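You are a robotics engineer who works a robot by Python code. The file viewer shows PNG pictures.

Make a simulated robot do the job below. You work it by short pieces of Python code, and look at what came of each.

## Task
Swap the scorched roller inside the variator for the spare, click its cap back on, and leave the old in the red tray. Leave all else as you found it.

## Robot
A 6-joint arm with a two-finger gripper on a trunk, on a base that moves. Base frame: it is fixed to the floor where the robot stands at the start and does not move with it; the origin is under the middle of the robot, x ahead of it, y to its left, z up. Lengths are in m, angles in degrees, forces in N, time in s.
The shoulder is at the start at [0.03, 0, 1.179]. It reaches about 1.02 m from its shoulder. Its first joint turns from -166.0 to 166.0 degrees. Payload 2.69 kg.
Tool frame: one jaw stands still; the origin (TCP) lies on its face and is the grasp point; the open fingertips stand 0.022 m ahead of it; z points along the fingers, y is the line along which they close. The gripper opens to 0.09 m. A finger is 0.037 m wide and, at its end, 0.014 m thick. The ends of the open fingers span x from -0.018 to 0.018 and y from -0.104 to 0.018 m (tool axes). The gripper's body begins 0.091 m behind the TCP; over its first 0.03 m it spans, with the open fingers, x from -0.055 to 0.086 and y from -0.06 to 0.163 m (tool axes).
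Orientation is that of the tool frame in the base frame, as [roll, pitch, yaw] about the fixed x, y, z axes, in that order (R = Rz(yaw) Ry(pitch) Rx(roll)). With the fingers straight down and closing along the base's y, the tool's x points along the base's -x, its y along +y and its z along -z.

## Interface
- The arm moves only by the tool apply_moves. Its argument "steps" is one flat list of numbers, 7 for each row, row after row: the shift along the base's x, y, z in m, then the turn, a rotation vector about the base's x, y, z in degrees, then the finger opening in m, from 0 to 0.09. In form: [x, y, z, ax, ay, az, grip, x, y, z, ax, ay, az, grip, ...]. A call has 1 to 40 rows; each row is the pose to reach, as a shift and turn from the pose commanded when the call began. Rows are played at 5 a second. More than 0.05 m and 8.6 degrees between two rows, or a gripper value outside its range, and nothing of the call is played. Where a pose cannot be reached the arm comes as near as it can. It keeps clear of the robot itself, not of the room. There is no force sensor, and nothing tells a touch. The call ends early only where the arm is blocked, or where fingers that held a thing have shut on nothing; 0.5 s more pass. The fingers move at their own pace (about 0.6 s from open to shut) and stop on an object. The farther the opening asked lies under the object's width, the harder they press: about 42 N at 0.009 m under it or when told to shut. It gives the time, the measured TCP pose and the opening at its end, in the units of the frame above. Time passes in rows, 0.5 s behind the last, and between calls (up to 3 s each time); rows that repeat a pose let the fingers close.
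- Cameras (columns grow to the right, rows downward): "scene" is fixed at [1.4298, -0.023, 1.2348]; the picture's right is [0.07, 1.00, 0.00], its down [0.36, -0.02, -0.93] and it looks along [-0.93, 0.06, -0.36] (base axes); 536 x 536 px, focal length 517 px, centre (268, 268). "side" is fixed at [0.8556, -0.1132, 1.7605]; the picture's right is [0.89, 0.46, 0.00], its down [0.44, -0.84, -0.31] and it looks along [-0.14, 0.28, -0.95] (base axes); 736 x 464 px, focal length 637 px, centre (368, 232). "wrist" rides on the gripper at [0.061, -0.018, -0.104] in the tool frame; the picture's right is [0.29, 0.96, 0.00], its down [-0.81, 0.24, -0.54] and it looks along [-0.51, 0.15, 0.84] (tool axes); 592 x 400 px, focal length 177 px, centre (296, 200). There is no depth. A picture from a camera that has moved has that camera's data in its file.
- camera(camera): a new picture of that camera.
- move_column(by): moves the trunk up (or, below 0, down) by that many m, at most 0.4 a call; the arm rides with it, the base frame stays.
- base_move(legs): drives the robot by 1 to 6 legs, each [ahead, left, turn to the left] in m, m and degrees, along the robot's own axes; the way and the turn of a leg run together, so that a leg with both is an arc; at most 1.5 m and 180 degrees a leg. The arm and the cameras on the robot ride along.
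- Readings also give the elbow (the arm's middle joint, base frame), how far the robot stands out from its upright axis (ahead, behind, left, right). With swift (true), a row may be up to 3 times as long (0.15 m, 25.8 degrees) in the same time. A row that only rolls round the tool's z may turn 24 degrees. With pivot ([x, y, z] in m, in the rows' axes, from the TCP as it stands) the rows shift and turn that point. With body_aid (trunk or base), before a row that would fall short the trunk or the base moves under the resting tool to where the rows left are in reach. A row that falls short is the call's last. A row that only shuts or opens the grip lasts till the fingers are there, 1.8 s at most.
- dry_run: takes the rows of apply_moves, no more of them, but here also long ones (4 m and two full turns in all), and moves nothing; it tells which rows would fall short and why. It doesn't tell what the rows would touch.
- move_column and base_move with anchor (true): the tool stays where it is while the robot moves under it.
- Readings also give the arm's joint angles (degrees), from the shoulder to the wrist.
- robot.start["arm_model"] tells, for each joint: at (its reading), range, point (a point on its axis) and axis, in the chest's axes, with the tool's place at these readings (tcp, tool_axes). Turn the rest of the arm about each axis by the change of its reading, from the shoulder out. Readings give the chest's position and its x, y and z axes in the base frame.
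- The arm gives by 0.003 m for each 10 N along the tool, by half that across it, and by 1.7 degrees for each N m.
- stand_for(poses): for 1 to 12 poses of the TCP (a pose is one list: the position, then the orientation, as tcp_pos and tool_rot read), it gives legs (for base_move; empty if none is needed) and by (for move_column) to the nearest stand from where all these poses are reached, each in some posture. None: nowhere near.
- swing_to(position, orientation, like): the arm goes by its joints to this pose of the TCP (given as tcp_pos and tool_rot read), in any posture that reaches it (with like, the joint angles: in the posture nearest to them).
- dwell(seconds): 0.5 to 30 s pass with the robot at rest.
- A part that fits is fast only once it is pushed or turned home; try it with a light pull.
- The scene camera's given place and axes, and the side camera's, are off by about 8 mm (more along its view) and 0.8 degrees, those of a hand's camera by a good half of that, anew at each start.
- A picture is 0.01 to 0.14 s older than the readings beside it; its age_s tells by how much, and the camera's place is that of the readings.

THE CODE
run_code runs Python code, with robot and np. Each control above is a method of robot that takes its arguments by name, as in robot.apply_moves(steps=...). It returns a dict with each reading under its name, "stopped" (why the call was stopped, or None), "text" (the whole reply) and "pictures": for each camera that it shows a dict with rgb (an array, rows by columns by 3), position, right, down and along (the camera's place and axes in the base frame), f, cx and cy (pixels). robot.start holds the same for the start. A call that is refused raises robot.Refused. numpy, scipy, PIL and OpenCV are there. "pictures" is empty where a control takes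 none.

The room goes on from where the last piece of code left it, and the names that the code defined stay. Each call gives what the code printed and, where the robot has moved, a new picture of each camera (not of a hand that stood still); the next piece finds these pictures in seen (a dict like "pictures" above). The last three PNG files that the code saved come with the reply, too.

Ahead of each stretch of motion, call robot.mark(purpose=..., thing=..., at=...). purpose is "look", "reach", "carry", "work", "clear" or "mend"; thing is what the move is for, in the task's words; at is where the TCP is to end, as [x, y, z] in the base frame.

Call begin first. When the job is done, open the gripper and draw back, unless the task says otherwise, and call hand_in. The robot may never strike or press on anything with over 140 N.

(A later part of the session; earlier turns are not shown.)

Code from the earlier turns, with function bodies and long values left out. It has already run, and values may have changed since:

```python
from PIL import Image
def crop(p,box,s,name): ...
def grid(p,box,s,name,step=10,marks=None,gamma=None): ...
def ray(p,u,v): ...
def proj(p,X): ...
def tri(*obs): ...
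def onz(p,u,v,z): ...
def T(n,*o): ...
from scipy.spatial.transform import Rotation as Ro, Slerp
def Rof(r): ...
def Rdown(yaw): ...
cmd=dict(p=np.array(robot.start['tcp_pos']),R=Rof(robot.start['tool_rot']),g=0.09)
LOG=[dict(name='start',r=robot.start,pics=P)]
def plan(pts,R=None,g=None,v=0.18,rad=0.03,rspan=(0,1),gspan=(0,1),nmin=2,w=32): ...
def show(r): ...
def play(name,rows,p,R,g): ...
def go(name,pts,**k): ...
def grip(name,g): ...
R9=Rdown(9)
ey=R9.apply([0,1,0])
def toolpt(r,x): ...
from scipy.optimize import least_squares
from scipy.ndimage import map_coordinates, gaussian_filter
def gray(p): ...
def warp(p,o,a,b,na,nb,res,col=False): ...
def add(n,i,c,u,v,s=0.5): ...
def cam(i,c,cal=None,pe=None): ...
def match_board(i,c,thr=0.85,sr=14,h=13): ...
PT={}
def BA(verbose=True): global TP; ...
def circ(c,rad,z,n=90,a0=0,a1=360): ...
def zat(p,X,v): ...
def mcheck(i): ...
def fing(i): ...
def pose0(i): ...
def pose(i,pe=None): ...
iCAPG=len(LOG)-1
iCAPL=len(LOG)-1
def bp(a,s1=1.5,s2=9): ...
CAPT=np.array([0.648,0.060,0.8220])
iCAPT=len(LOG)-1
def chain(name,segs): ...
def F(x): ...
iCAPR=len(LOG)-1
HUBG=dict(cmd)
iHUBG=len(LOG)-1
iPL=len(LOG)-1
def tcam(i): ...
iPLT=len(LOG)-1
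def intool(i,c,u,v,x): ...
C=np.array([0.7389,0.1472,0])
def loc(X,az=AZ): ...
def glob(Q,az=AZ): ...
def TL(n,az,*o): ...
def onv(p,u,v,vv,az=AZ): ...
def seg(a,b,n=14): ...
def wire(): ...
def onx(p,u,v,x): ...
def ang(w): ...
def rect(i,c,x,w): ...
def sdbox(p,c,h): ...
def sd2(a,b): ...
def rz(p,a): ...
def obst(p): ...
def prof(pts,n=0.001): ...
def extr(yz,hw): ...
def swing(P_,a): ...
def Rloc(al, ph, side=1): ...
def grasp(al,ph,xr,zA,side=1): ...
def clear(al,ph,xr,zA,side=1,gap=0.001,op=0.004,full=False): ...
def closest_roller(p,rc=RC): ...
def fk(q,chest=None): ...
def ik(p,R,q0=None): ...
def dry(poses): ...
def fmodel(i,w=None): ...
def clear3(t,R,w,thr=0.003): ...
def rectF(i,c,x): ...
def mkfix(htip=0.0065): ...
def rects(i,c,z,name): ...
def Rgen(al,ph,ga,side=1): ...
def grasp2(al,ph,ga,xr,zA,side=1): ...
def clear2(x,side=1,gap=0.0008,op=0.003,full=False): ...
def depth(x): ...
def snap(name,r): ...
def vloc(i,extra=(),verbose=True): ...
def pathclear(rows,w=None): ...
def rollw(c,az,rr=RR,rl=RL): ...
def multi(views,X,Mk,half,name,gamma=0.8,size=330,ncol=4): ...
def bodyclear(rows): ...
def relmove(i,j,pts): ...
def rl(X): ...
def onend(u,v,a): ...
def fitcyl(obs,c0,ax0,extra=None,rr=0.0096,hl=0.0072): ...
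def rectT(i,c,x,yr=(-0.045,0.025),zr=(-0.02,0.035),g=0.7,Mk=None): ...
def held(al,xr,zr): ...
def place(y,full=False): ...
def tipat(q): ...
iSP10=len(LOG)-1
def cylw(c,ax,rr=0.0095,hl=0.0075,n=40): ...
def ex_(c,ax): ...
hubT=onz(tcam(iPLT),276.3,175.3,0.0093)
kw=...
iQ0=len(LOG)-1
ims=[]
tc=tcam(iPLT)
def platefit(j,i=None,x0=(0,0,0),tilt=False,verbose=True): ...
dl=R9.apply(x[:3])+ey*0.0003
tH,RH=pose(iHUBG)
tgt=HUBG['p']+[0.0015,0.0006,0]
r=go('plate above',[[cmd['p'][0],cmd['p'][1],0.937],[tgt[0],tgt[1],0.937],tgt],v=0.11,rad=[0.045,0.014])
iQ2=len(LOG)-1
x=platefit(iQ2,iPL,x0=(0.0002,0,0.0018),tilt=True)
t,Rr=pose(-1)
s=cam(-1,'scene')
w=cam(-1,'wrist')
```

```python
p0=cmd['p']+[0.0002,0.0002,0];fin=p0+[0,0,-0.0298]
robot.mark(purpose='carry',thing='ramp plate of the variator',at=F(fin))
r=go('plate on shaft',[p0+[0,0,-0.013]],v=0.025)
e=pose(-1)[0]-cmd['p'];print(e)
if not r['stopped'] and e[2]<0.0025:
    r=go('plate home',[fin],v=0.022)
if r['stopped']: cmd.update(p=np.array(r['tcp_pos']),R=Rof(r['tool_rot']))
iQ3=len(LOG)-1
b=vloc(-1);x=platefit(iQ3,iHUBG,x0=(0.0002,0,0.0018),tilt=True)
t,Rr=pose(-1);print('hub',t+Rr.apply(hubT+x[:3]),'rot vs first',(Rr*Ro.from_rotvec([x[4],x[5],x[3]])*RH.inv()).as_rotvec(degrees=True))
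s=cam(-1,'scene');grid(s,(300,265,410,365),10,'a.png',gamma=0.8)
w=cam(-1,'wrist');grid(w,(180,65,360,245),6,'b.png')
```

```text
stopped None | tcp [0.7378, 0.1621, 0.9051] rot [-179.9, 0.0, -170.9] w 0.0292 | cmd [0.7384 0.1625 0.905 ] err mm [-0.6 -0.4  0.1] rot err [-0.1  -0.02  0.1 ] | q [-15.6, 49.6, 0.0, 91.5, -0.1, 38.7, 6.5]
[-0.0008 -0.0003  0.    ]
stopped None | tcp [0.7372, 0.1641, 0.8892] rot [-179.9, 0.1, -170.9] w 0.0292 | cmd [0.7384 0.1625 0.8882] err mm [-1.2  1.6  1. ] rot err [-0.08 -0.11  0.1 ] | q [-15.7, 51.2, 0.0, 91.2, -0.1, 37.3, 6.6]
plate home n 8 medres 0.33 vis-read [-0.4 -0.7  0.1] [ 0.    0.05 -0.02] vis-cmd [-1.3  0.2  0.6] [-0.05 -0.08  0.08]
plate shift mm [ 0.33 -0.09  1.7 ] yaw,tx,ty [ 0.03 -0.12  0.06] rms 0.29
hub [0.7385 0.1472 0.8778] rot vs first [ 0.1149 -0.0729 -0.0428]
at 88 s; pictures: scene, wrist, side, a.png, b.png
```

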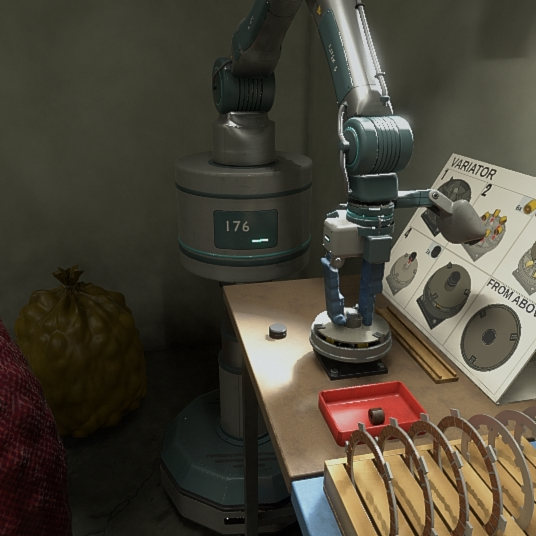

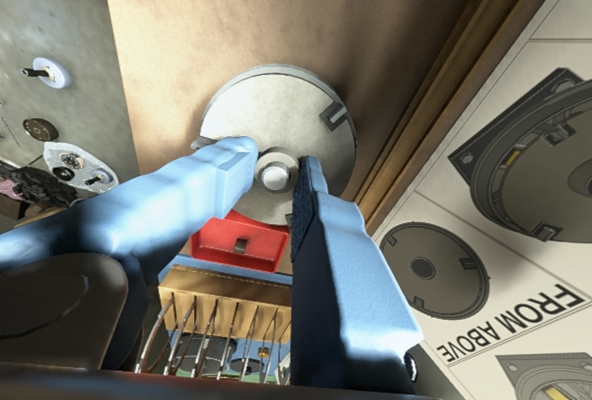

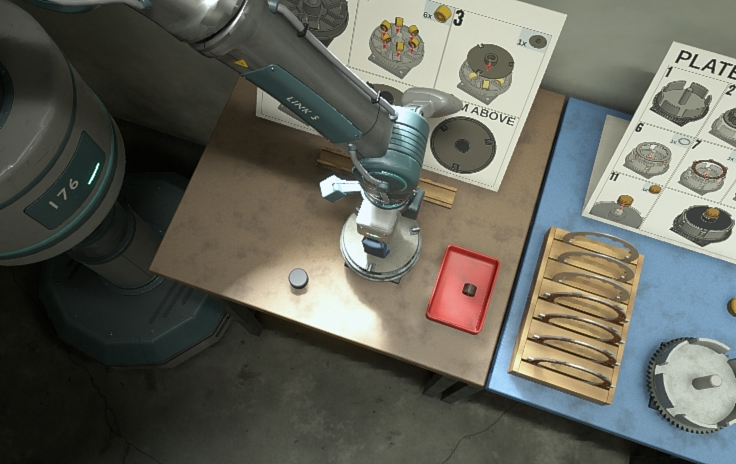

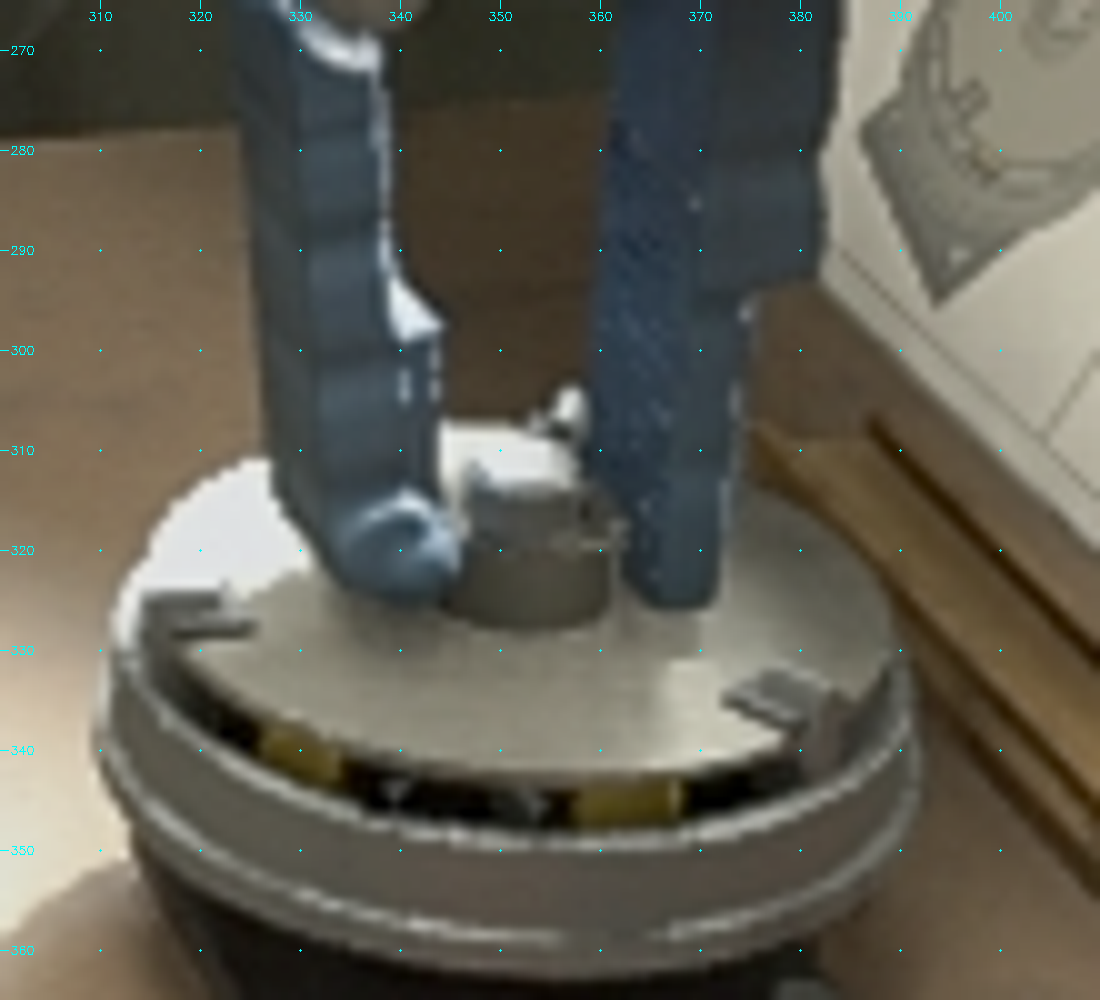

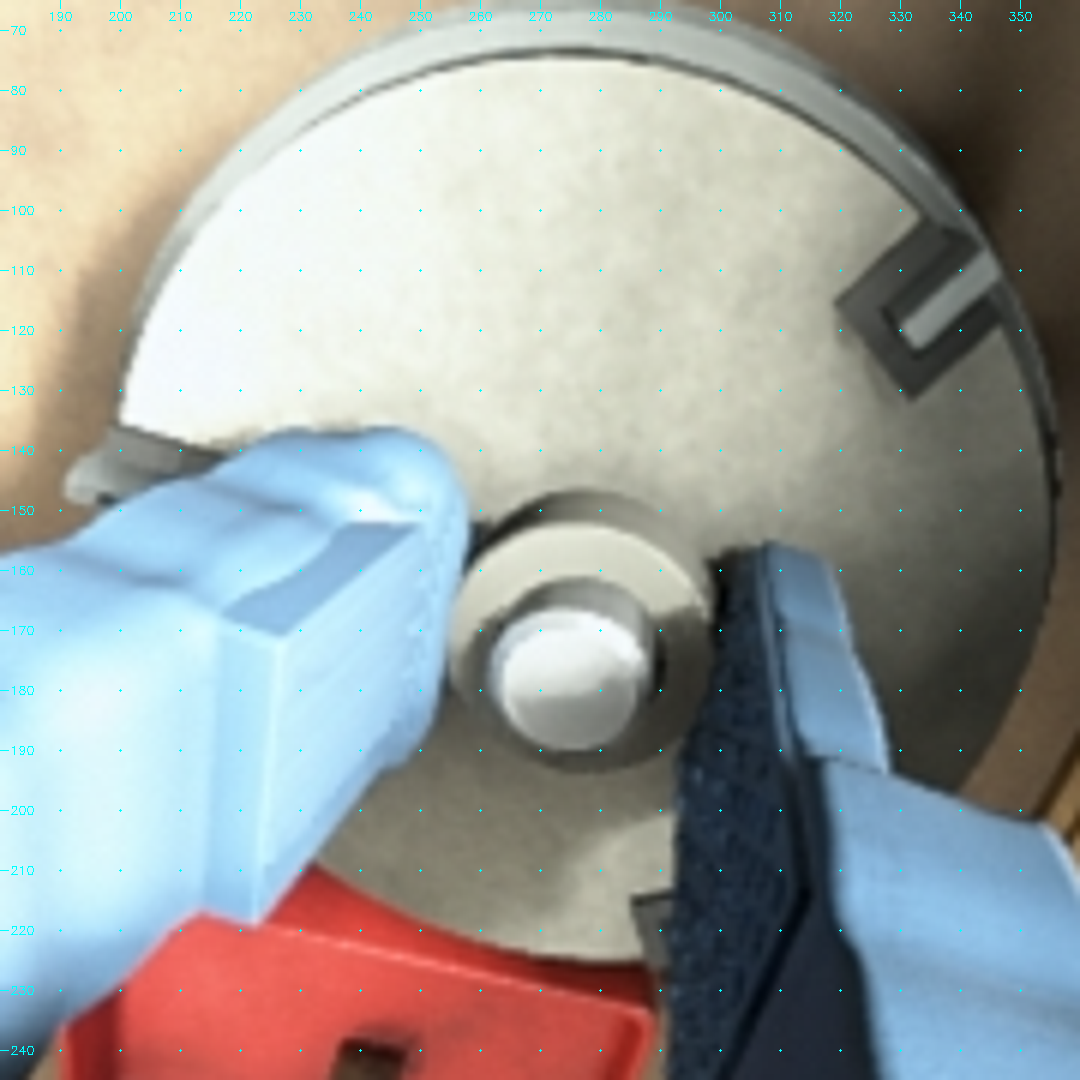

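```python
capT=onz(tc,276.6,177.4,0.0073);cw=onz(cam(iCAPR,'wrist'),270.3,176,0.8005+0.0157);print(capT,cw,onz(cam(iQ3,'side'),298.6,277,0.8162))
p1=cmd['p']+ey*0.0022+[0,0,0.0005]
robot.mark(purpose='clear',thing='ramp plate of the variator',at=F(p1))
r=chain('release hub',[dict(hold=1,g=0.041,p=cmd['p']+[0,0,-0.0004]),dict(hold=1,p=p1)]);iQ4=len(LOG)-1
BIAS=np.array([-0.001,0.0002,0.0004])
CG=cw-R9.apply(capT)-BIAS
tgt=CG+ey*0.0028+[0,0,0.0012];print(CG,CAPT)
robot.mark(purpose='reach',thing='variator cap',at=F(tgt))
r=chain('at cap 2',[dict(pts=[[p1[0],p1[1],0.935],[tgt[0],tgt[1],0.935],tgt],v=0.13,rad=[0.022,0.045])]);iK0=len(LOG)-1;b=vloc(-1)
ims=[]
for i in(iCAPT,iK0):
    grid(cam(i,'wrist'),(235,135,315,215),9,'/tmp/t.bmp',gamma=0.7,step=5*2);ims.append(np.array(Image.open('/tmp/t.bmp')))
Image.fromarray(np.hstack(ims)).save('a.png')
ims=[]
for i in(iCAPT,iK0):
    grid(cam(i,'scene'),(305,295,400,365),8,'/tmp/t.bmp');a=np.array(Image.open('/tmp/t.bmp'))
    grid(cam(i,'side'),(333,195,428,285),8,'/tmp/t.bmp',gamma=1.3);ims.append(np.vstack([a,np.array(Image.open('/tmp/t.bmp'))]))
Image.fromarray(np.hstack(ims)).save('b.png')
```

```text
[ 0.0003 -0.0149  0.0073] [0.6495 0.0444 0.8162] [0.6509 0.0457 0.8162]
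stopped None | tcp [0.7384, 0.165, 0.8888] rot [-179.8, 0.0, -170.9] w 0.0412 | cmd [0.7381 0.1647 0.8887] err mm [0.3 0.3 0.1] rot err [-0.2  -0.03  0.1 ] | q [-15.9, 51.3, 0.0, 90.9, -0.1, 37.6, 6.8]
[0.6484 0.0589 0.8231] [0.648 0.06  0.822]
stopped None | tcp [0.6471, 0.0606, 0.825] rot [-179.8, -0.1, -170.9] w 0.0412 | cmd [0.648  0.0617 0.8243] err mm [-0.9 -1.1  0.7] rot err [-0.21  0.07  0.1 ] | q [-7.1, 50.3, 0.0, 111.4, -0.2, 18.2, -1.8]
at cap 2 n 2 medres 0.2 vis-read [-0.3  1.1  0.6] [ 0.01 -0.02  0.04] vis-cmd [-1.  -0.3  1. ] [-0.16  0.05  0.15]
at 93 s; pictures: scene, wrist, side, a.png, b.png
```

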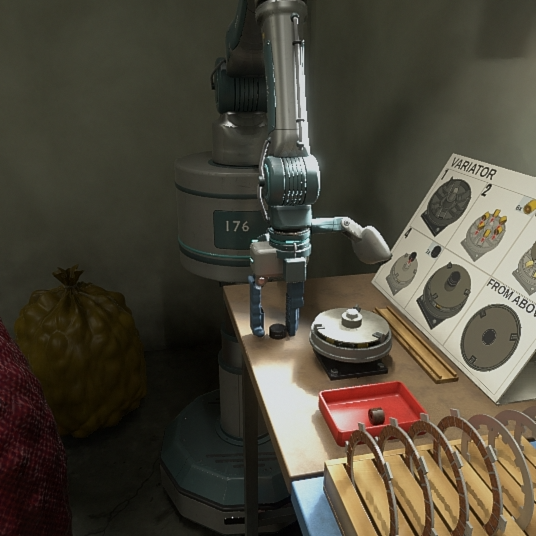

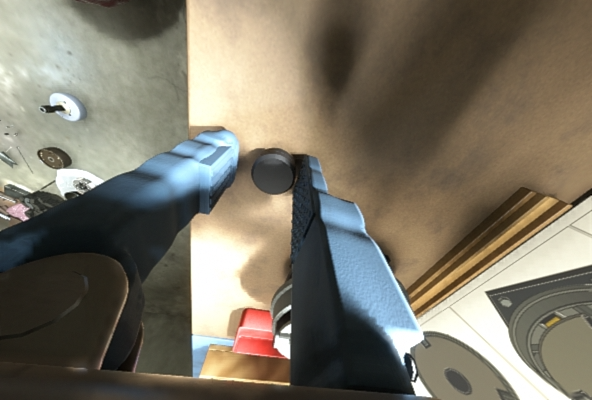

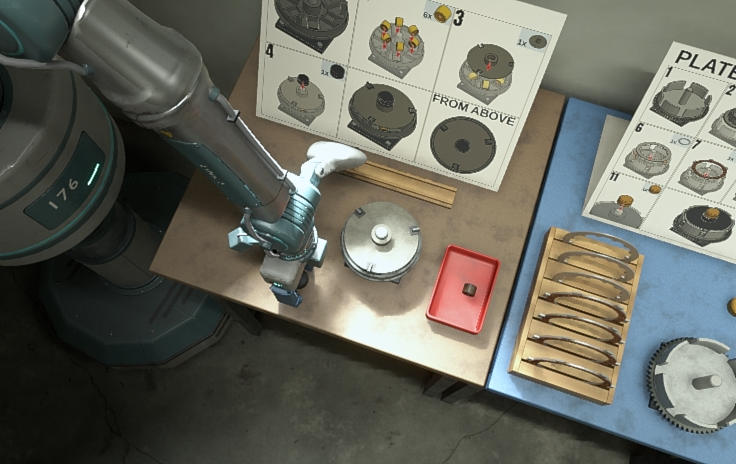

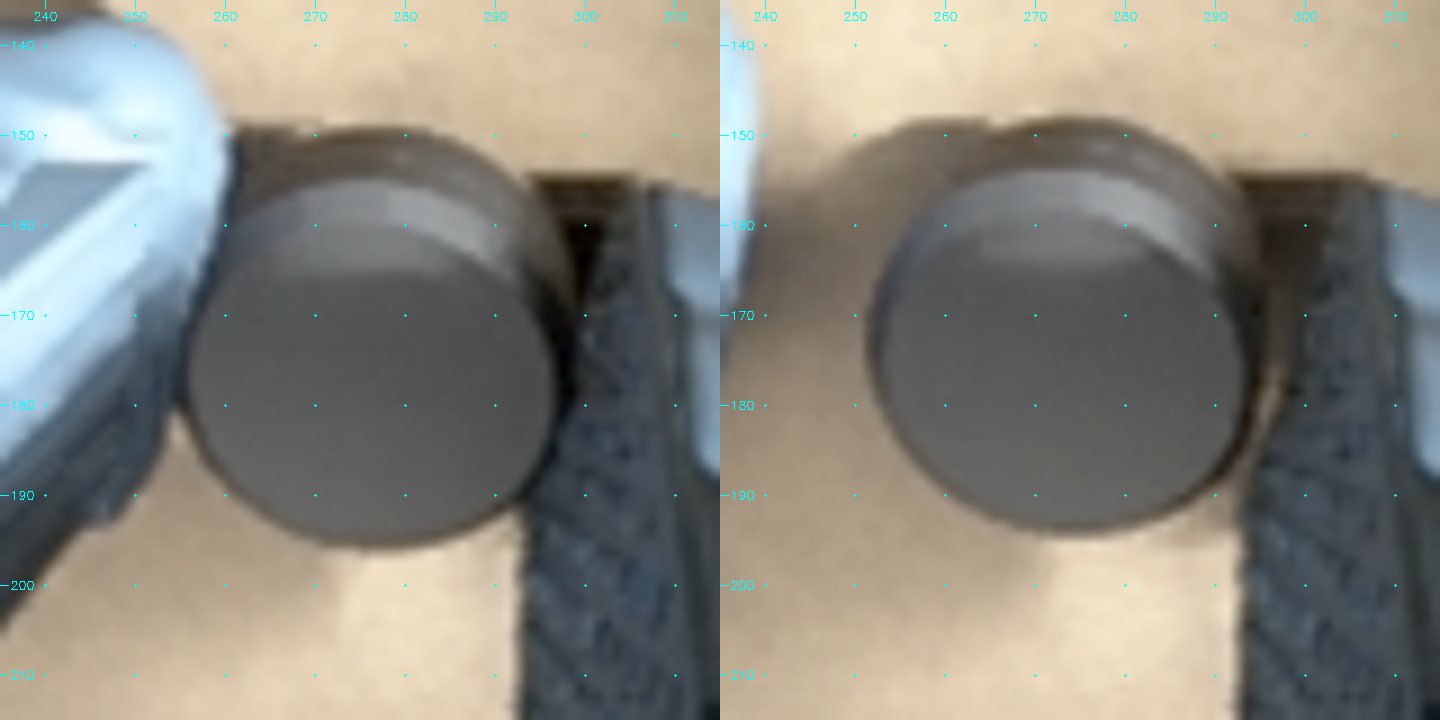

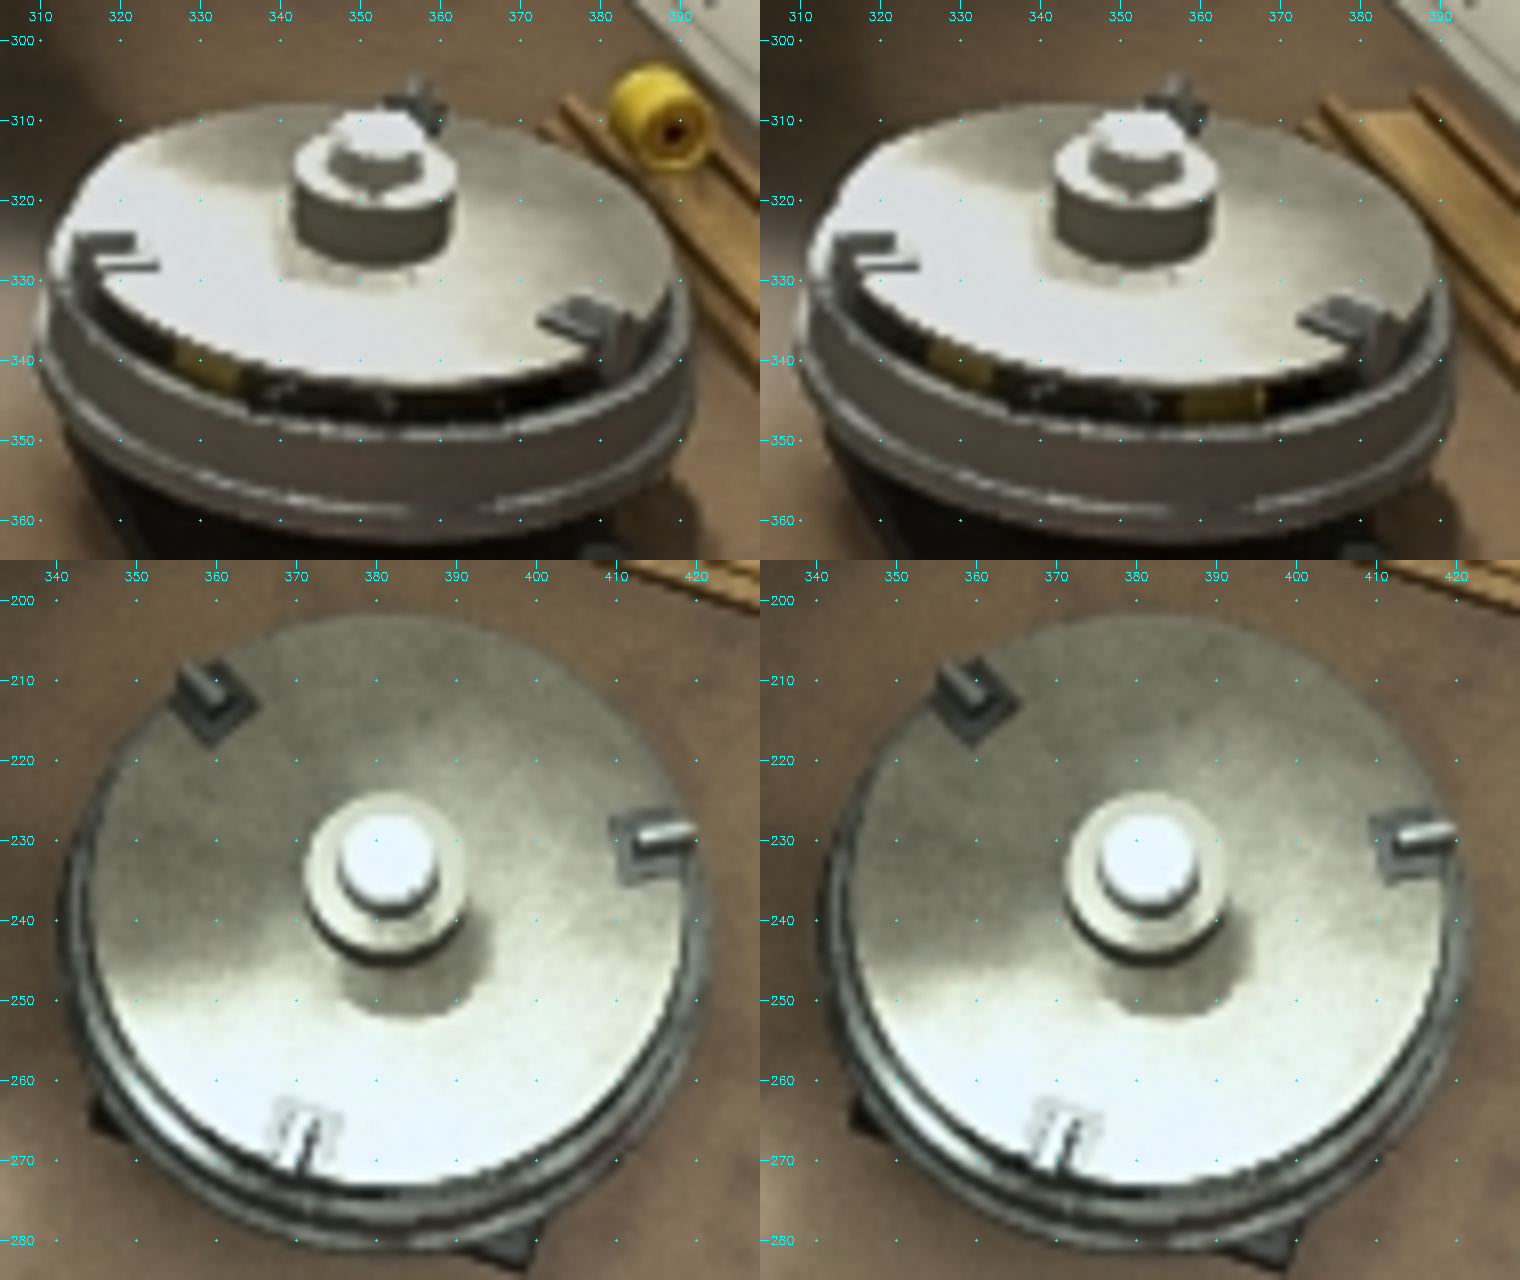

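```python
def capfit(j,i,x0=(0,0,0)):
    def edge(k):
        a=np.log(np.asarray(LOG[k]['pics']['wrist']['rgb']).astype(float)+12)
        return np.sqrt(np.sqrt(sum(gaussian_filter(a[...,c],0.9,order=o)**2 for c in range(3) for o in((0,1),(1,0)))))
    A,B=edge(i),edge(j);o=[]
    for bx,z in[((262,187,290,199),0.008),((266,152,290,164),0.008),((270,146,290,152),0.022)]:
        U,V=np.meshgrid(np.arange(bx[0],bx[2])+0.5,np.arange(bx[1],bx[3])+0.5);a=A[bx[1]:bx[3],bx[0]:bx[2]].ravel()
        o.append((np.c_[U.ravel(),V.ravel()],(a-a.mean())/a.std()))
    out=[]
    for X,a in o:
        def f(x):
            uv=X+x-0.5;b=map_coordinates(B,[uv[:,1],uv[:,0]],order=3,prefilter=False);return (b-b.mean())/b.std()-a
        out.append(np.round(least_squares(f,np.array(x0[:2],float)).x,2))
    print('cap px shifts',out);return out
tgt=cmd['p']-ey*0.0022+[0.0002,0,-0.0018]
robot.mark(purpose='reach',thing='variator cap',at=F(tgt))
r=chain('grip cap 2',[dict(hold=1,p=tgt,g=0.034),dict(hold=2,g=0.018)]);iK1=len(LOG)-1;b=vloc(-1);capfit(iK1,iCAPT)
ims=[]
for i in(iCAPT,iK1):
    grid(cam(i,'wrist'),(235,135,315,215),9,'/tmp/t.bmp',gamma=0.7);a=np.array(Image.open('/tmp/t.bmp'))
    grid(cam(i,'scene'),(250,310,310,350),12,'/tmp/t.bmp',gamma=0.6);ims.append(np.vstack([a,np.array(Image.open('/tmp/t.bmp'))]))
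Image.fromarray(np.hstack(ims)).save('a.png')
```

```text
stopped None | tcp [0.6479, 0.0608, 0.8223] rot [-179.8, -0.1, -170.9] w 0.0279 | cmd [0.6485 0.0595 0.8225] err mm [-0.6  1.3 -0.2] rot err [-0.21  0.07  0.1 ] | q [-6.9, 50.6, 0.0, 111.1, -0.2, 18.2, -2.0]
grip cap 2 n 2 medres 0.63 vis-read [ 0.3 -0.3  1.4] [ 0.06 -0.2   0.05] vis-cmd [-0.6  0.4  0.9] [-0.13 -0.14  0.18]
cap px shifts [array([0.04, 0.23]), array([-0.14,  0.26]), array([-0.15,  0.25])]
at 94 s; pictures: scene, wrist, side, a.png
```

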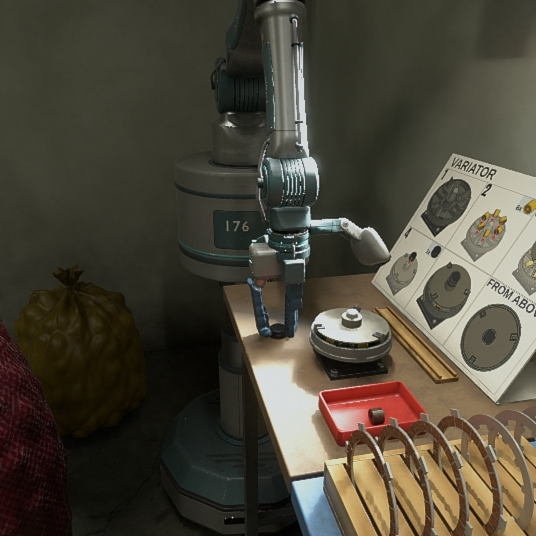

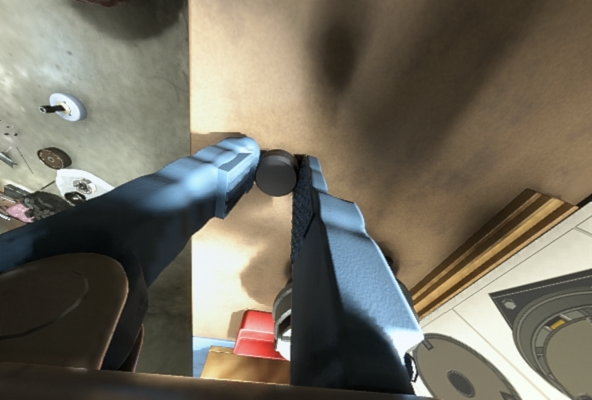

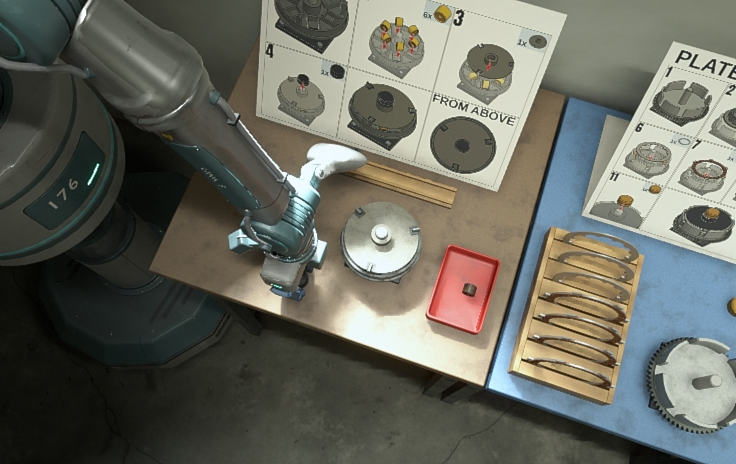

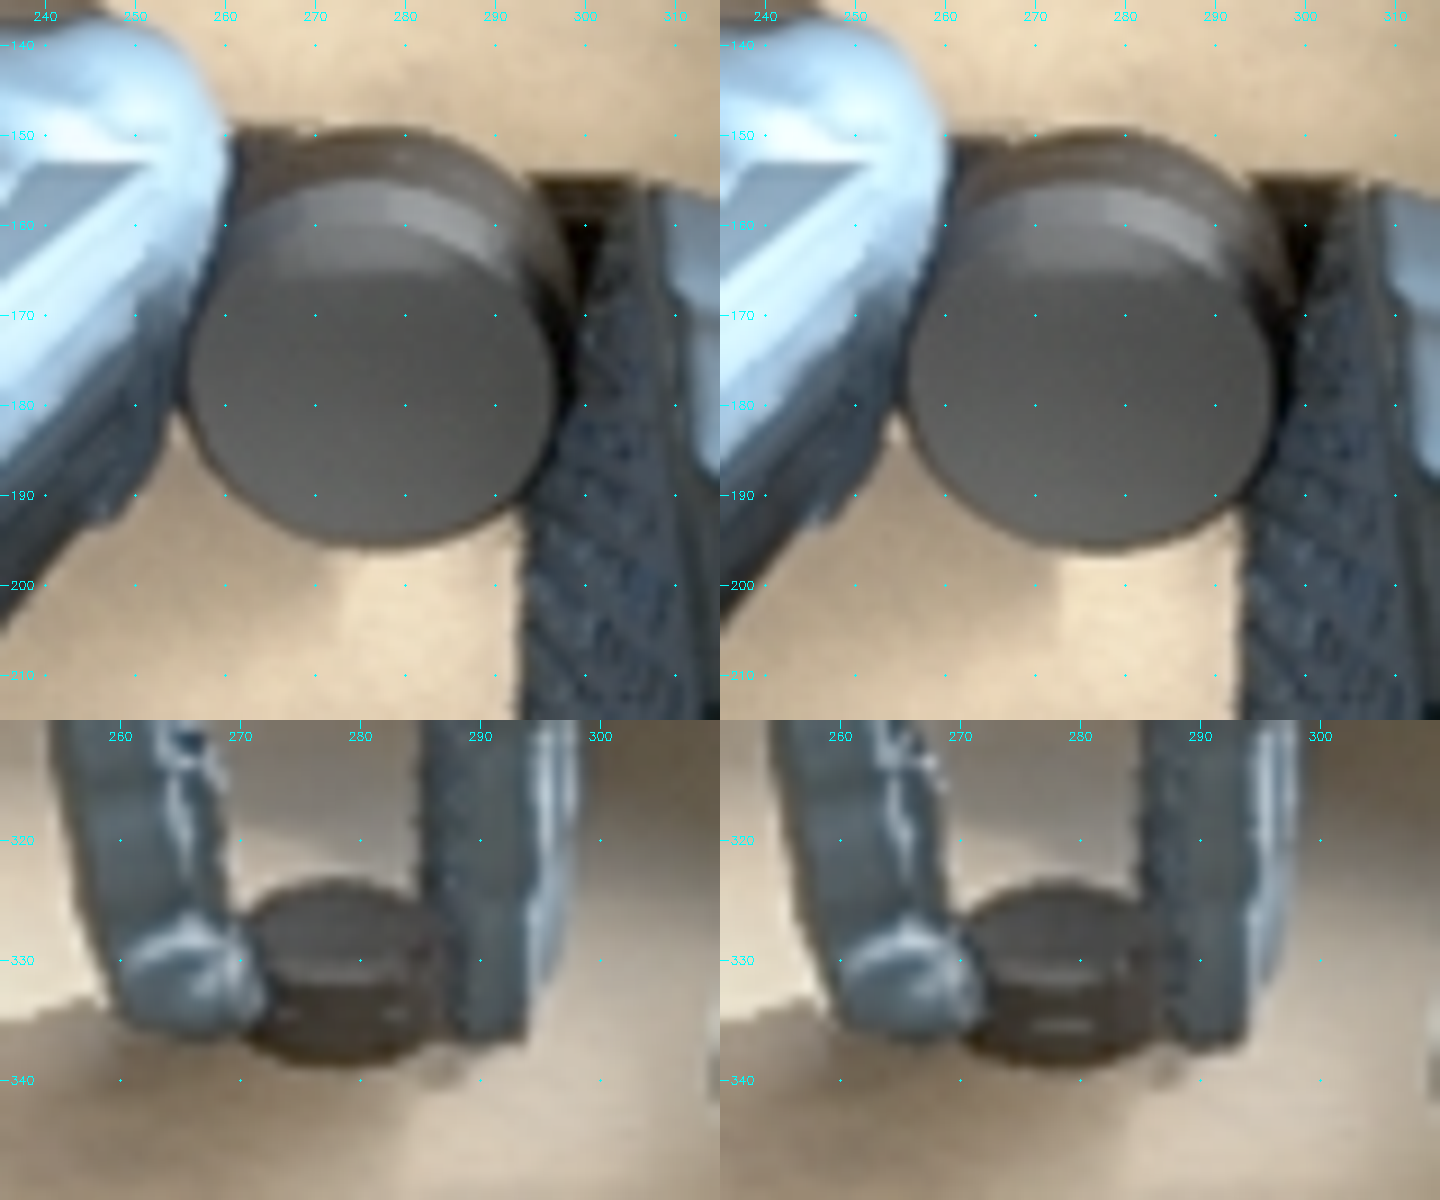

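```python
tC,RC_=pose(iCAPG);print(tC,tC+RC_.apply(capT),PT['cap'],PT['shaft'])
BIAS=np.array([-0.001,0.00025,0.0003])
tgt=tC+[0.0001,0.0001,0.0125]-BIAS
robot.mark(purpose='carry',thing='variator cap',at=F(tgt))
r=go('cap above',[[cmd['p'][0],cmd['p'][1],0.932],[tgt[0],tgt[1],0.932],tgt],v=0.12,rad=[0.042,0.014]);iK2=len(LOG)-1
if r['stopped']: cmd.update(p=np.array(r['tcp_pos']),R=Rof(r['tool_rot']))
b=vloc(-1);capfit(iK2,iCAPL)
t,Rr=pose(-1);print('cap',t+Rr.apply(capT),(Rr*RC_.inv()).as_rotvec(degrees=True))
s=cam(-1,'scene');grid(s,(300,265,410,365),10,'a.png',gamma=0.8)
w=cam(-1,'wrist');grid(w,(180,65,360,245),6,'b.png',marks=proj(w,np.r_[circ(C,0.0555,0.865,120),[PT['fin3'],PT['fin1']]]))
```

```text
[0.7366 0.1616 0.9015] [0.7387 0.1468 0.8942] [0.7386 0.1472 0.8943] [0.7387 0.1472 0.8864]
stopped None | tcp [0.7371, 0.1615, 0.913] rot [-179.8, -0.1, -170.9] w 0.0279 | cmd [0.7377 0.1615 0.9137] err mm [-0.6  0.  -0.7] rot err [-0.21  0.07  0.1 ] | q [-15.6, 48.7, 0.0, 91.6, -0.1, 39.6, 6.6]
cap above n 12 medres 0.21 vis-read [ 0.4 -0.1  0.5] [ 0.01  0.03 -0.05] vis-cmd [-0.8  0.6  0.1] [-0.19  0.09  0.12]
cap px shifts [array([-0.14,  0.08]), array([-0.08,  0.18]), array([1.75, 0.84])]
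cap [0.739  0.1472 0.9066] [-0.1565  0.1527  0.0698]
at 97 s; pictures: scene, wrist, side, a.png, b.png
```

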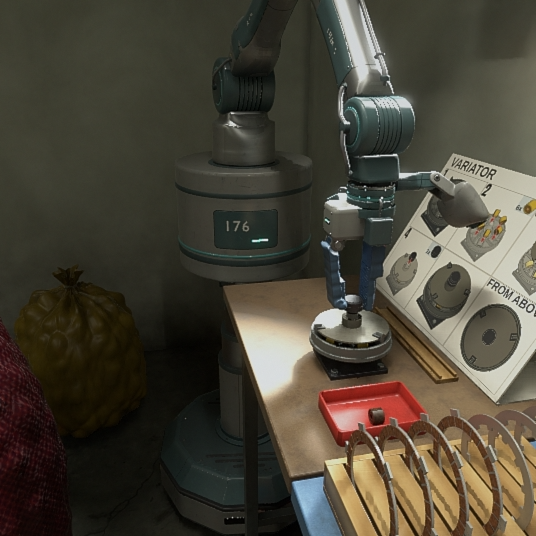

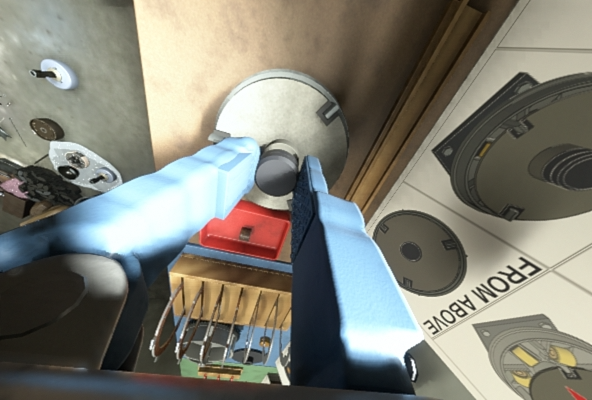

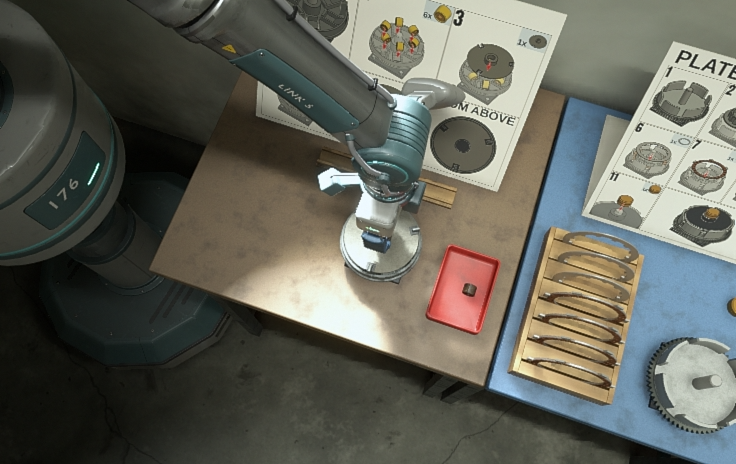

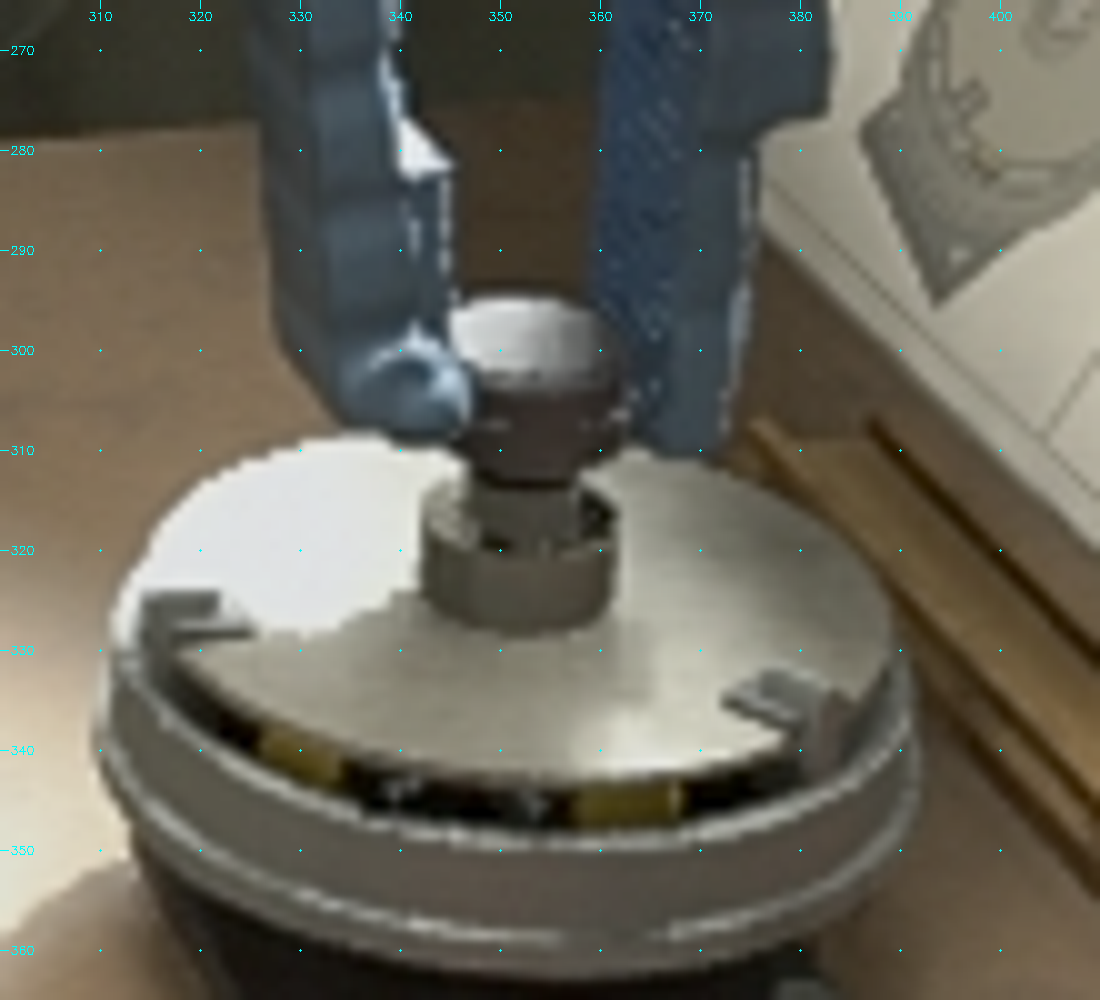

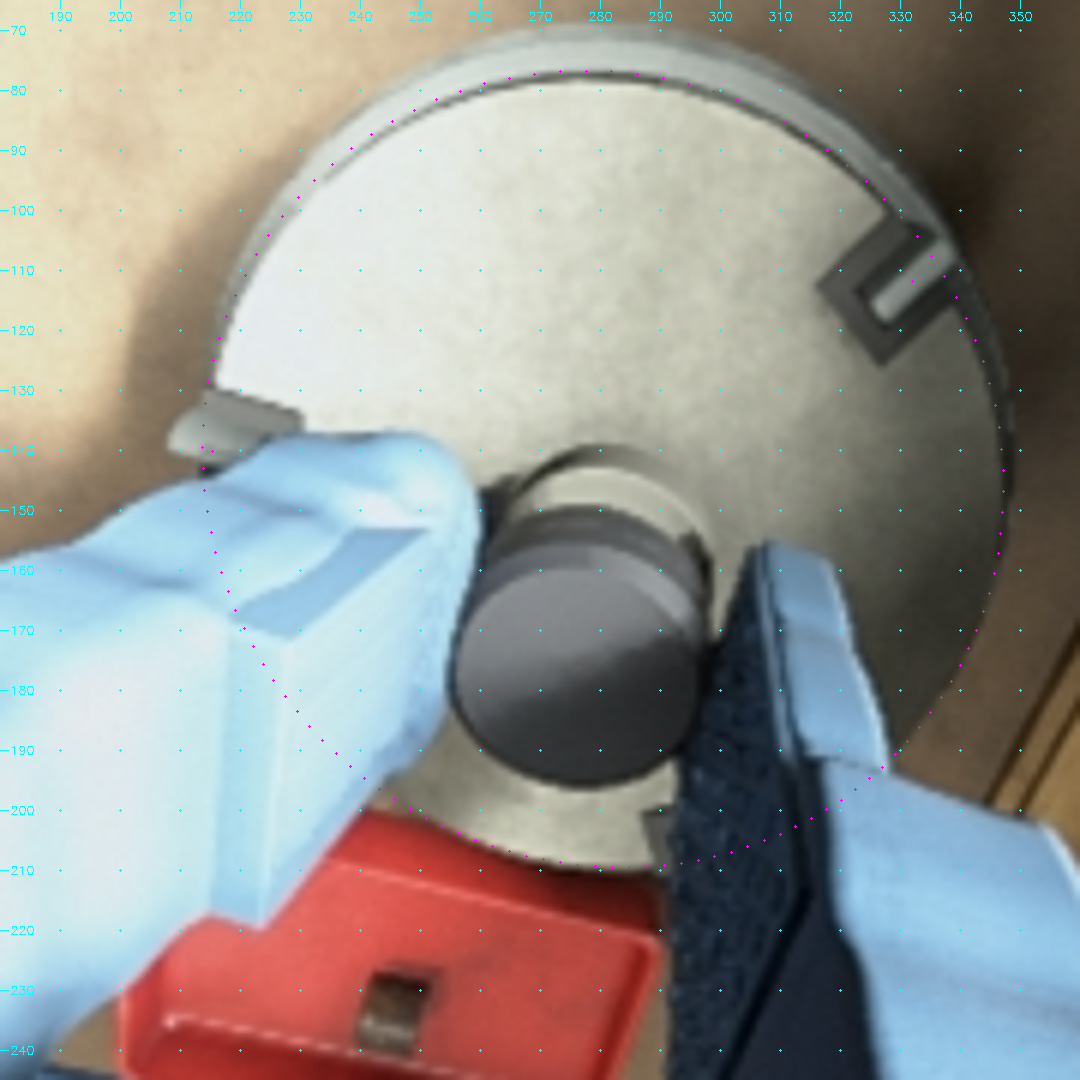

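```python
SEAT=cmd['p']+[-0.0001,-0.0001,-0.0124]
tgt=SEAT+[0,0,-0.006]
robot.mark(purpose='work',thing='variator cap',at=F(SEAT))
r=go('press cap',[tgt],v=0.016);iK3=len(LOG)-1
if r['stopped']: cmd.update(p=np.array(r['tcp_pos']),R=Rof(r['tool_rot']))
b=vloc(-1);capfit(iK3,iCAPG)
t,Rr=pose(-1);print('tcp',t,'first',tC,(Rr*RC_.inv()).as_rotvec(degrees=True))
def cmpcap(ii,name='a.png'):
    ims=[]
    for i in ii:
        grid(cam(i,'wrist'),(245,135,315,205),8,'/tmp/t.bmp',gamma=0.8);a=np.array(Image.open('/tmp/t.bmp'))
        grid(cam(i,'scene'),(333,295,373,335),14,'/tmp/t.bmp',gamma=0.6,step=5);ims.append(np.vstack([a,np.array(Image.open('/tmp/t.bmp'))]))
    Image.fromarray(np.hstack(ims)).save(name)
cmpcap((iCAPG,iK3))
```

```text
stopped None | tcp [0.7362, 0.1626, 0.9011] rot [179.8, -0.2, -171.0] w 0.0279 | cmd [0.7376 0.1614 0.8953] err mm [-1.4  1.2  5.8] rot err [ 0.17  0.23 -0.  ] | q [-15.5, 50.2, 0.0, 91.1, 0.3, 38.7, 6.3]
press cap n 11 medres 0.2 vis-read [-0.4 -0.4 -0.3] [-0.01 -0.03  0.03] vis-cmd [-1.3  0.8  6.1] [0.09 0.14 0.02]
cap px shifts [array([-0.03,  0.31]), array([-0.24,  0.19]), array([-0.78,  0.14])]
tcp [0.7363 0.1621 0.9015] first [0.7366 0.1616 0.9015] [ 0.1176  0.2094 -0.0332]
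at 99 s; pictures: scene, wrist, side, a.png
```

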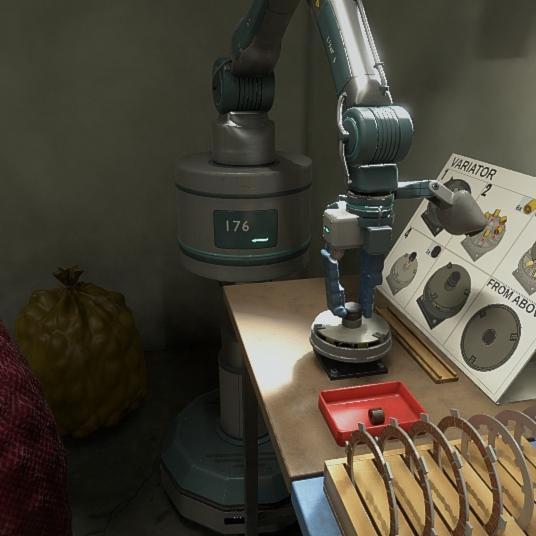

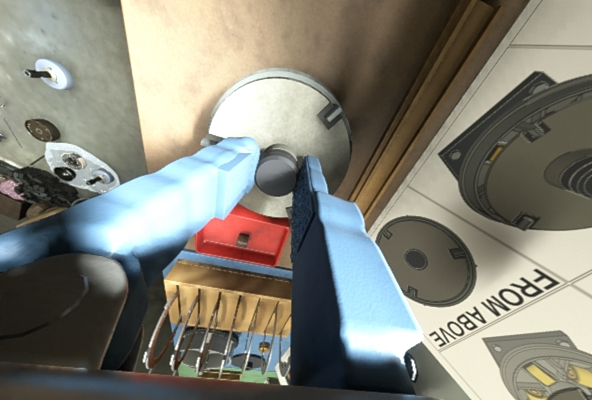

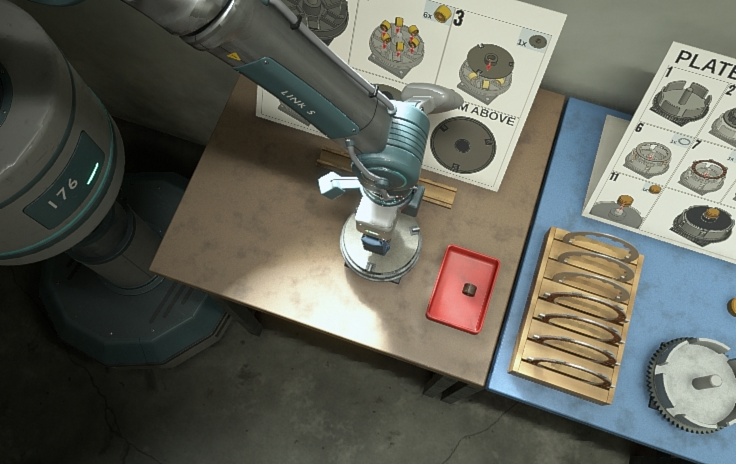

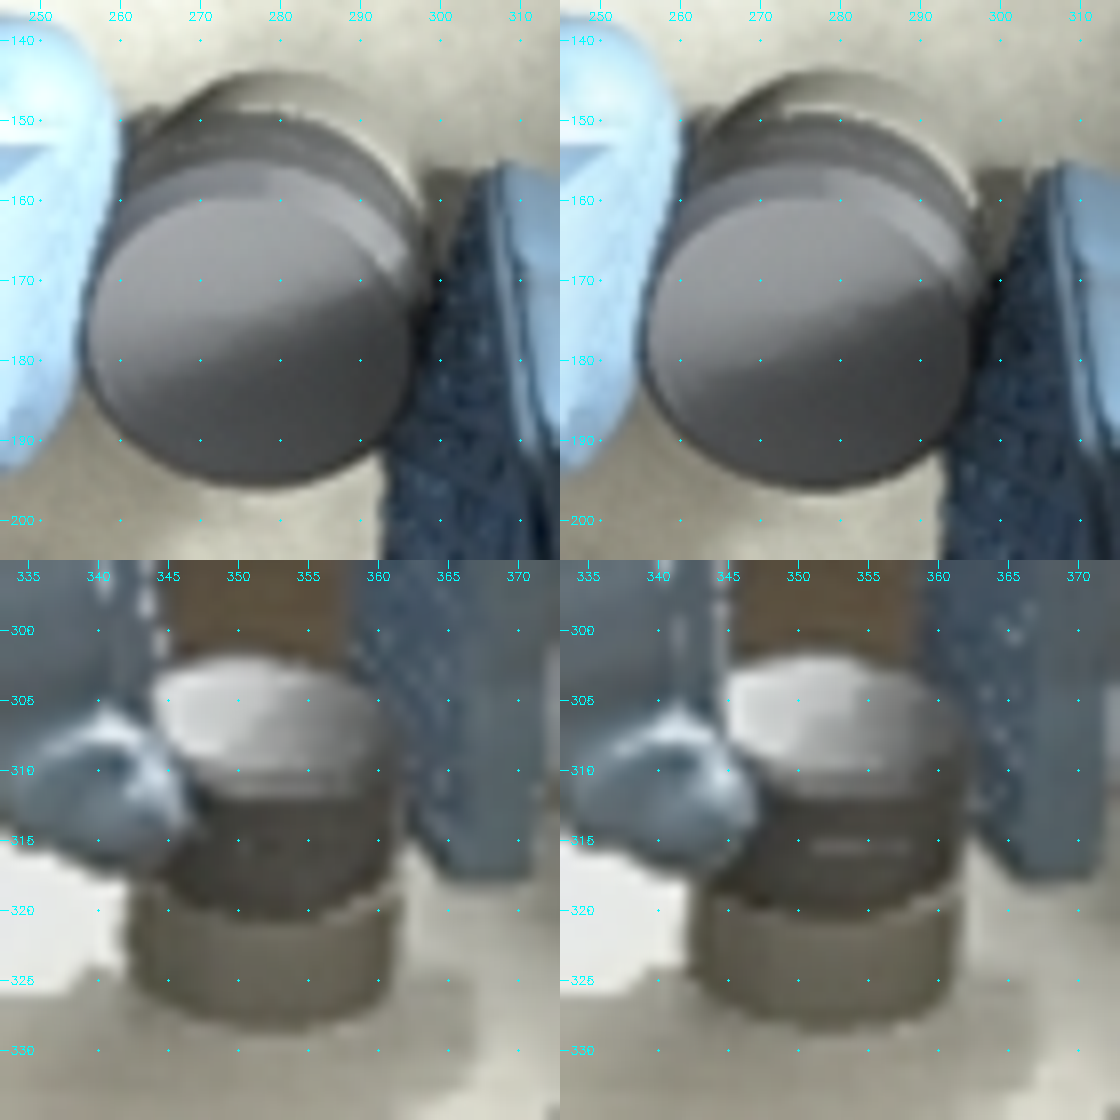

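```python
p=SEAT+[0,0,0.0016]
robot.mark(purpose="work",thing="variator cap (light pull to check the click)",at=F(p))
r=chain('pulltest',[dict(hold=1,p=SEAT),dict(hold=2,p=p)])
iK4=len(LOG)-1
vloc(-1);print(pose(iK4)[0],pose(iK3)[0],pose(iCAPG)[0])
capfit(iK4,iCAPG);cmpcap((iCAPG,iK3,iK4))
```

```text
stopped None | tcp [0.7362, 0.1626, 0.9011] rot [179.8, -0.2, -171.0] w 0.0279 | cmd [0.7376 0.1614 0.9029] err mm [-1.4  1.2 -1.8] rot err [ 0.17  0.23 -0.  ] | q [-15.5, 49.8, 0.0, 91.6, 0.3, 38.4, 6.1]
pulltest n 11 medres 0.21 vis-read [-0.3 -0.3 -0.1] [-0.01 -0.02  0.02] vis-cmd [-1.3  0.8 -1.3] [0.12 0.16 0.04]
[0.7363 0.1622 0.9016] [0.7363 0.1621 0.9015] [0.7366 0.1616 0.9015]
cap px shifts [array([-0. ,  0.3]), array([-0.23,  0.19]), array([-0.77,  0.14])]
at 100 s; pictures: scene, wrist, side, a.png
```

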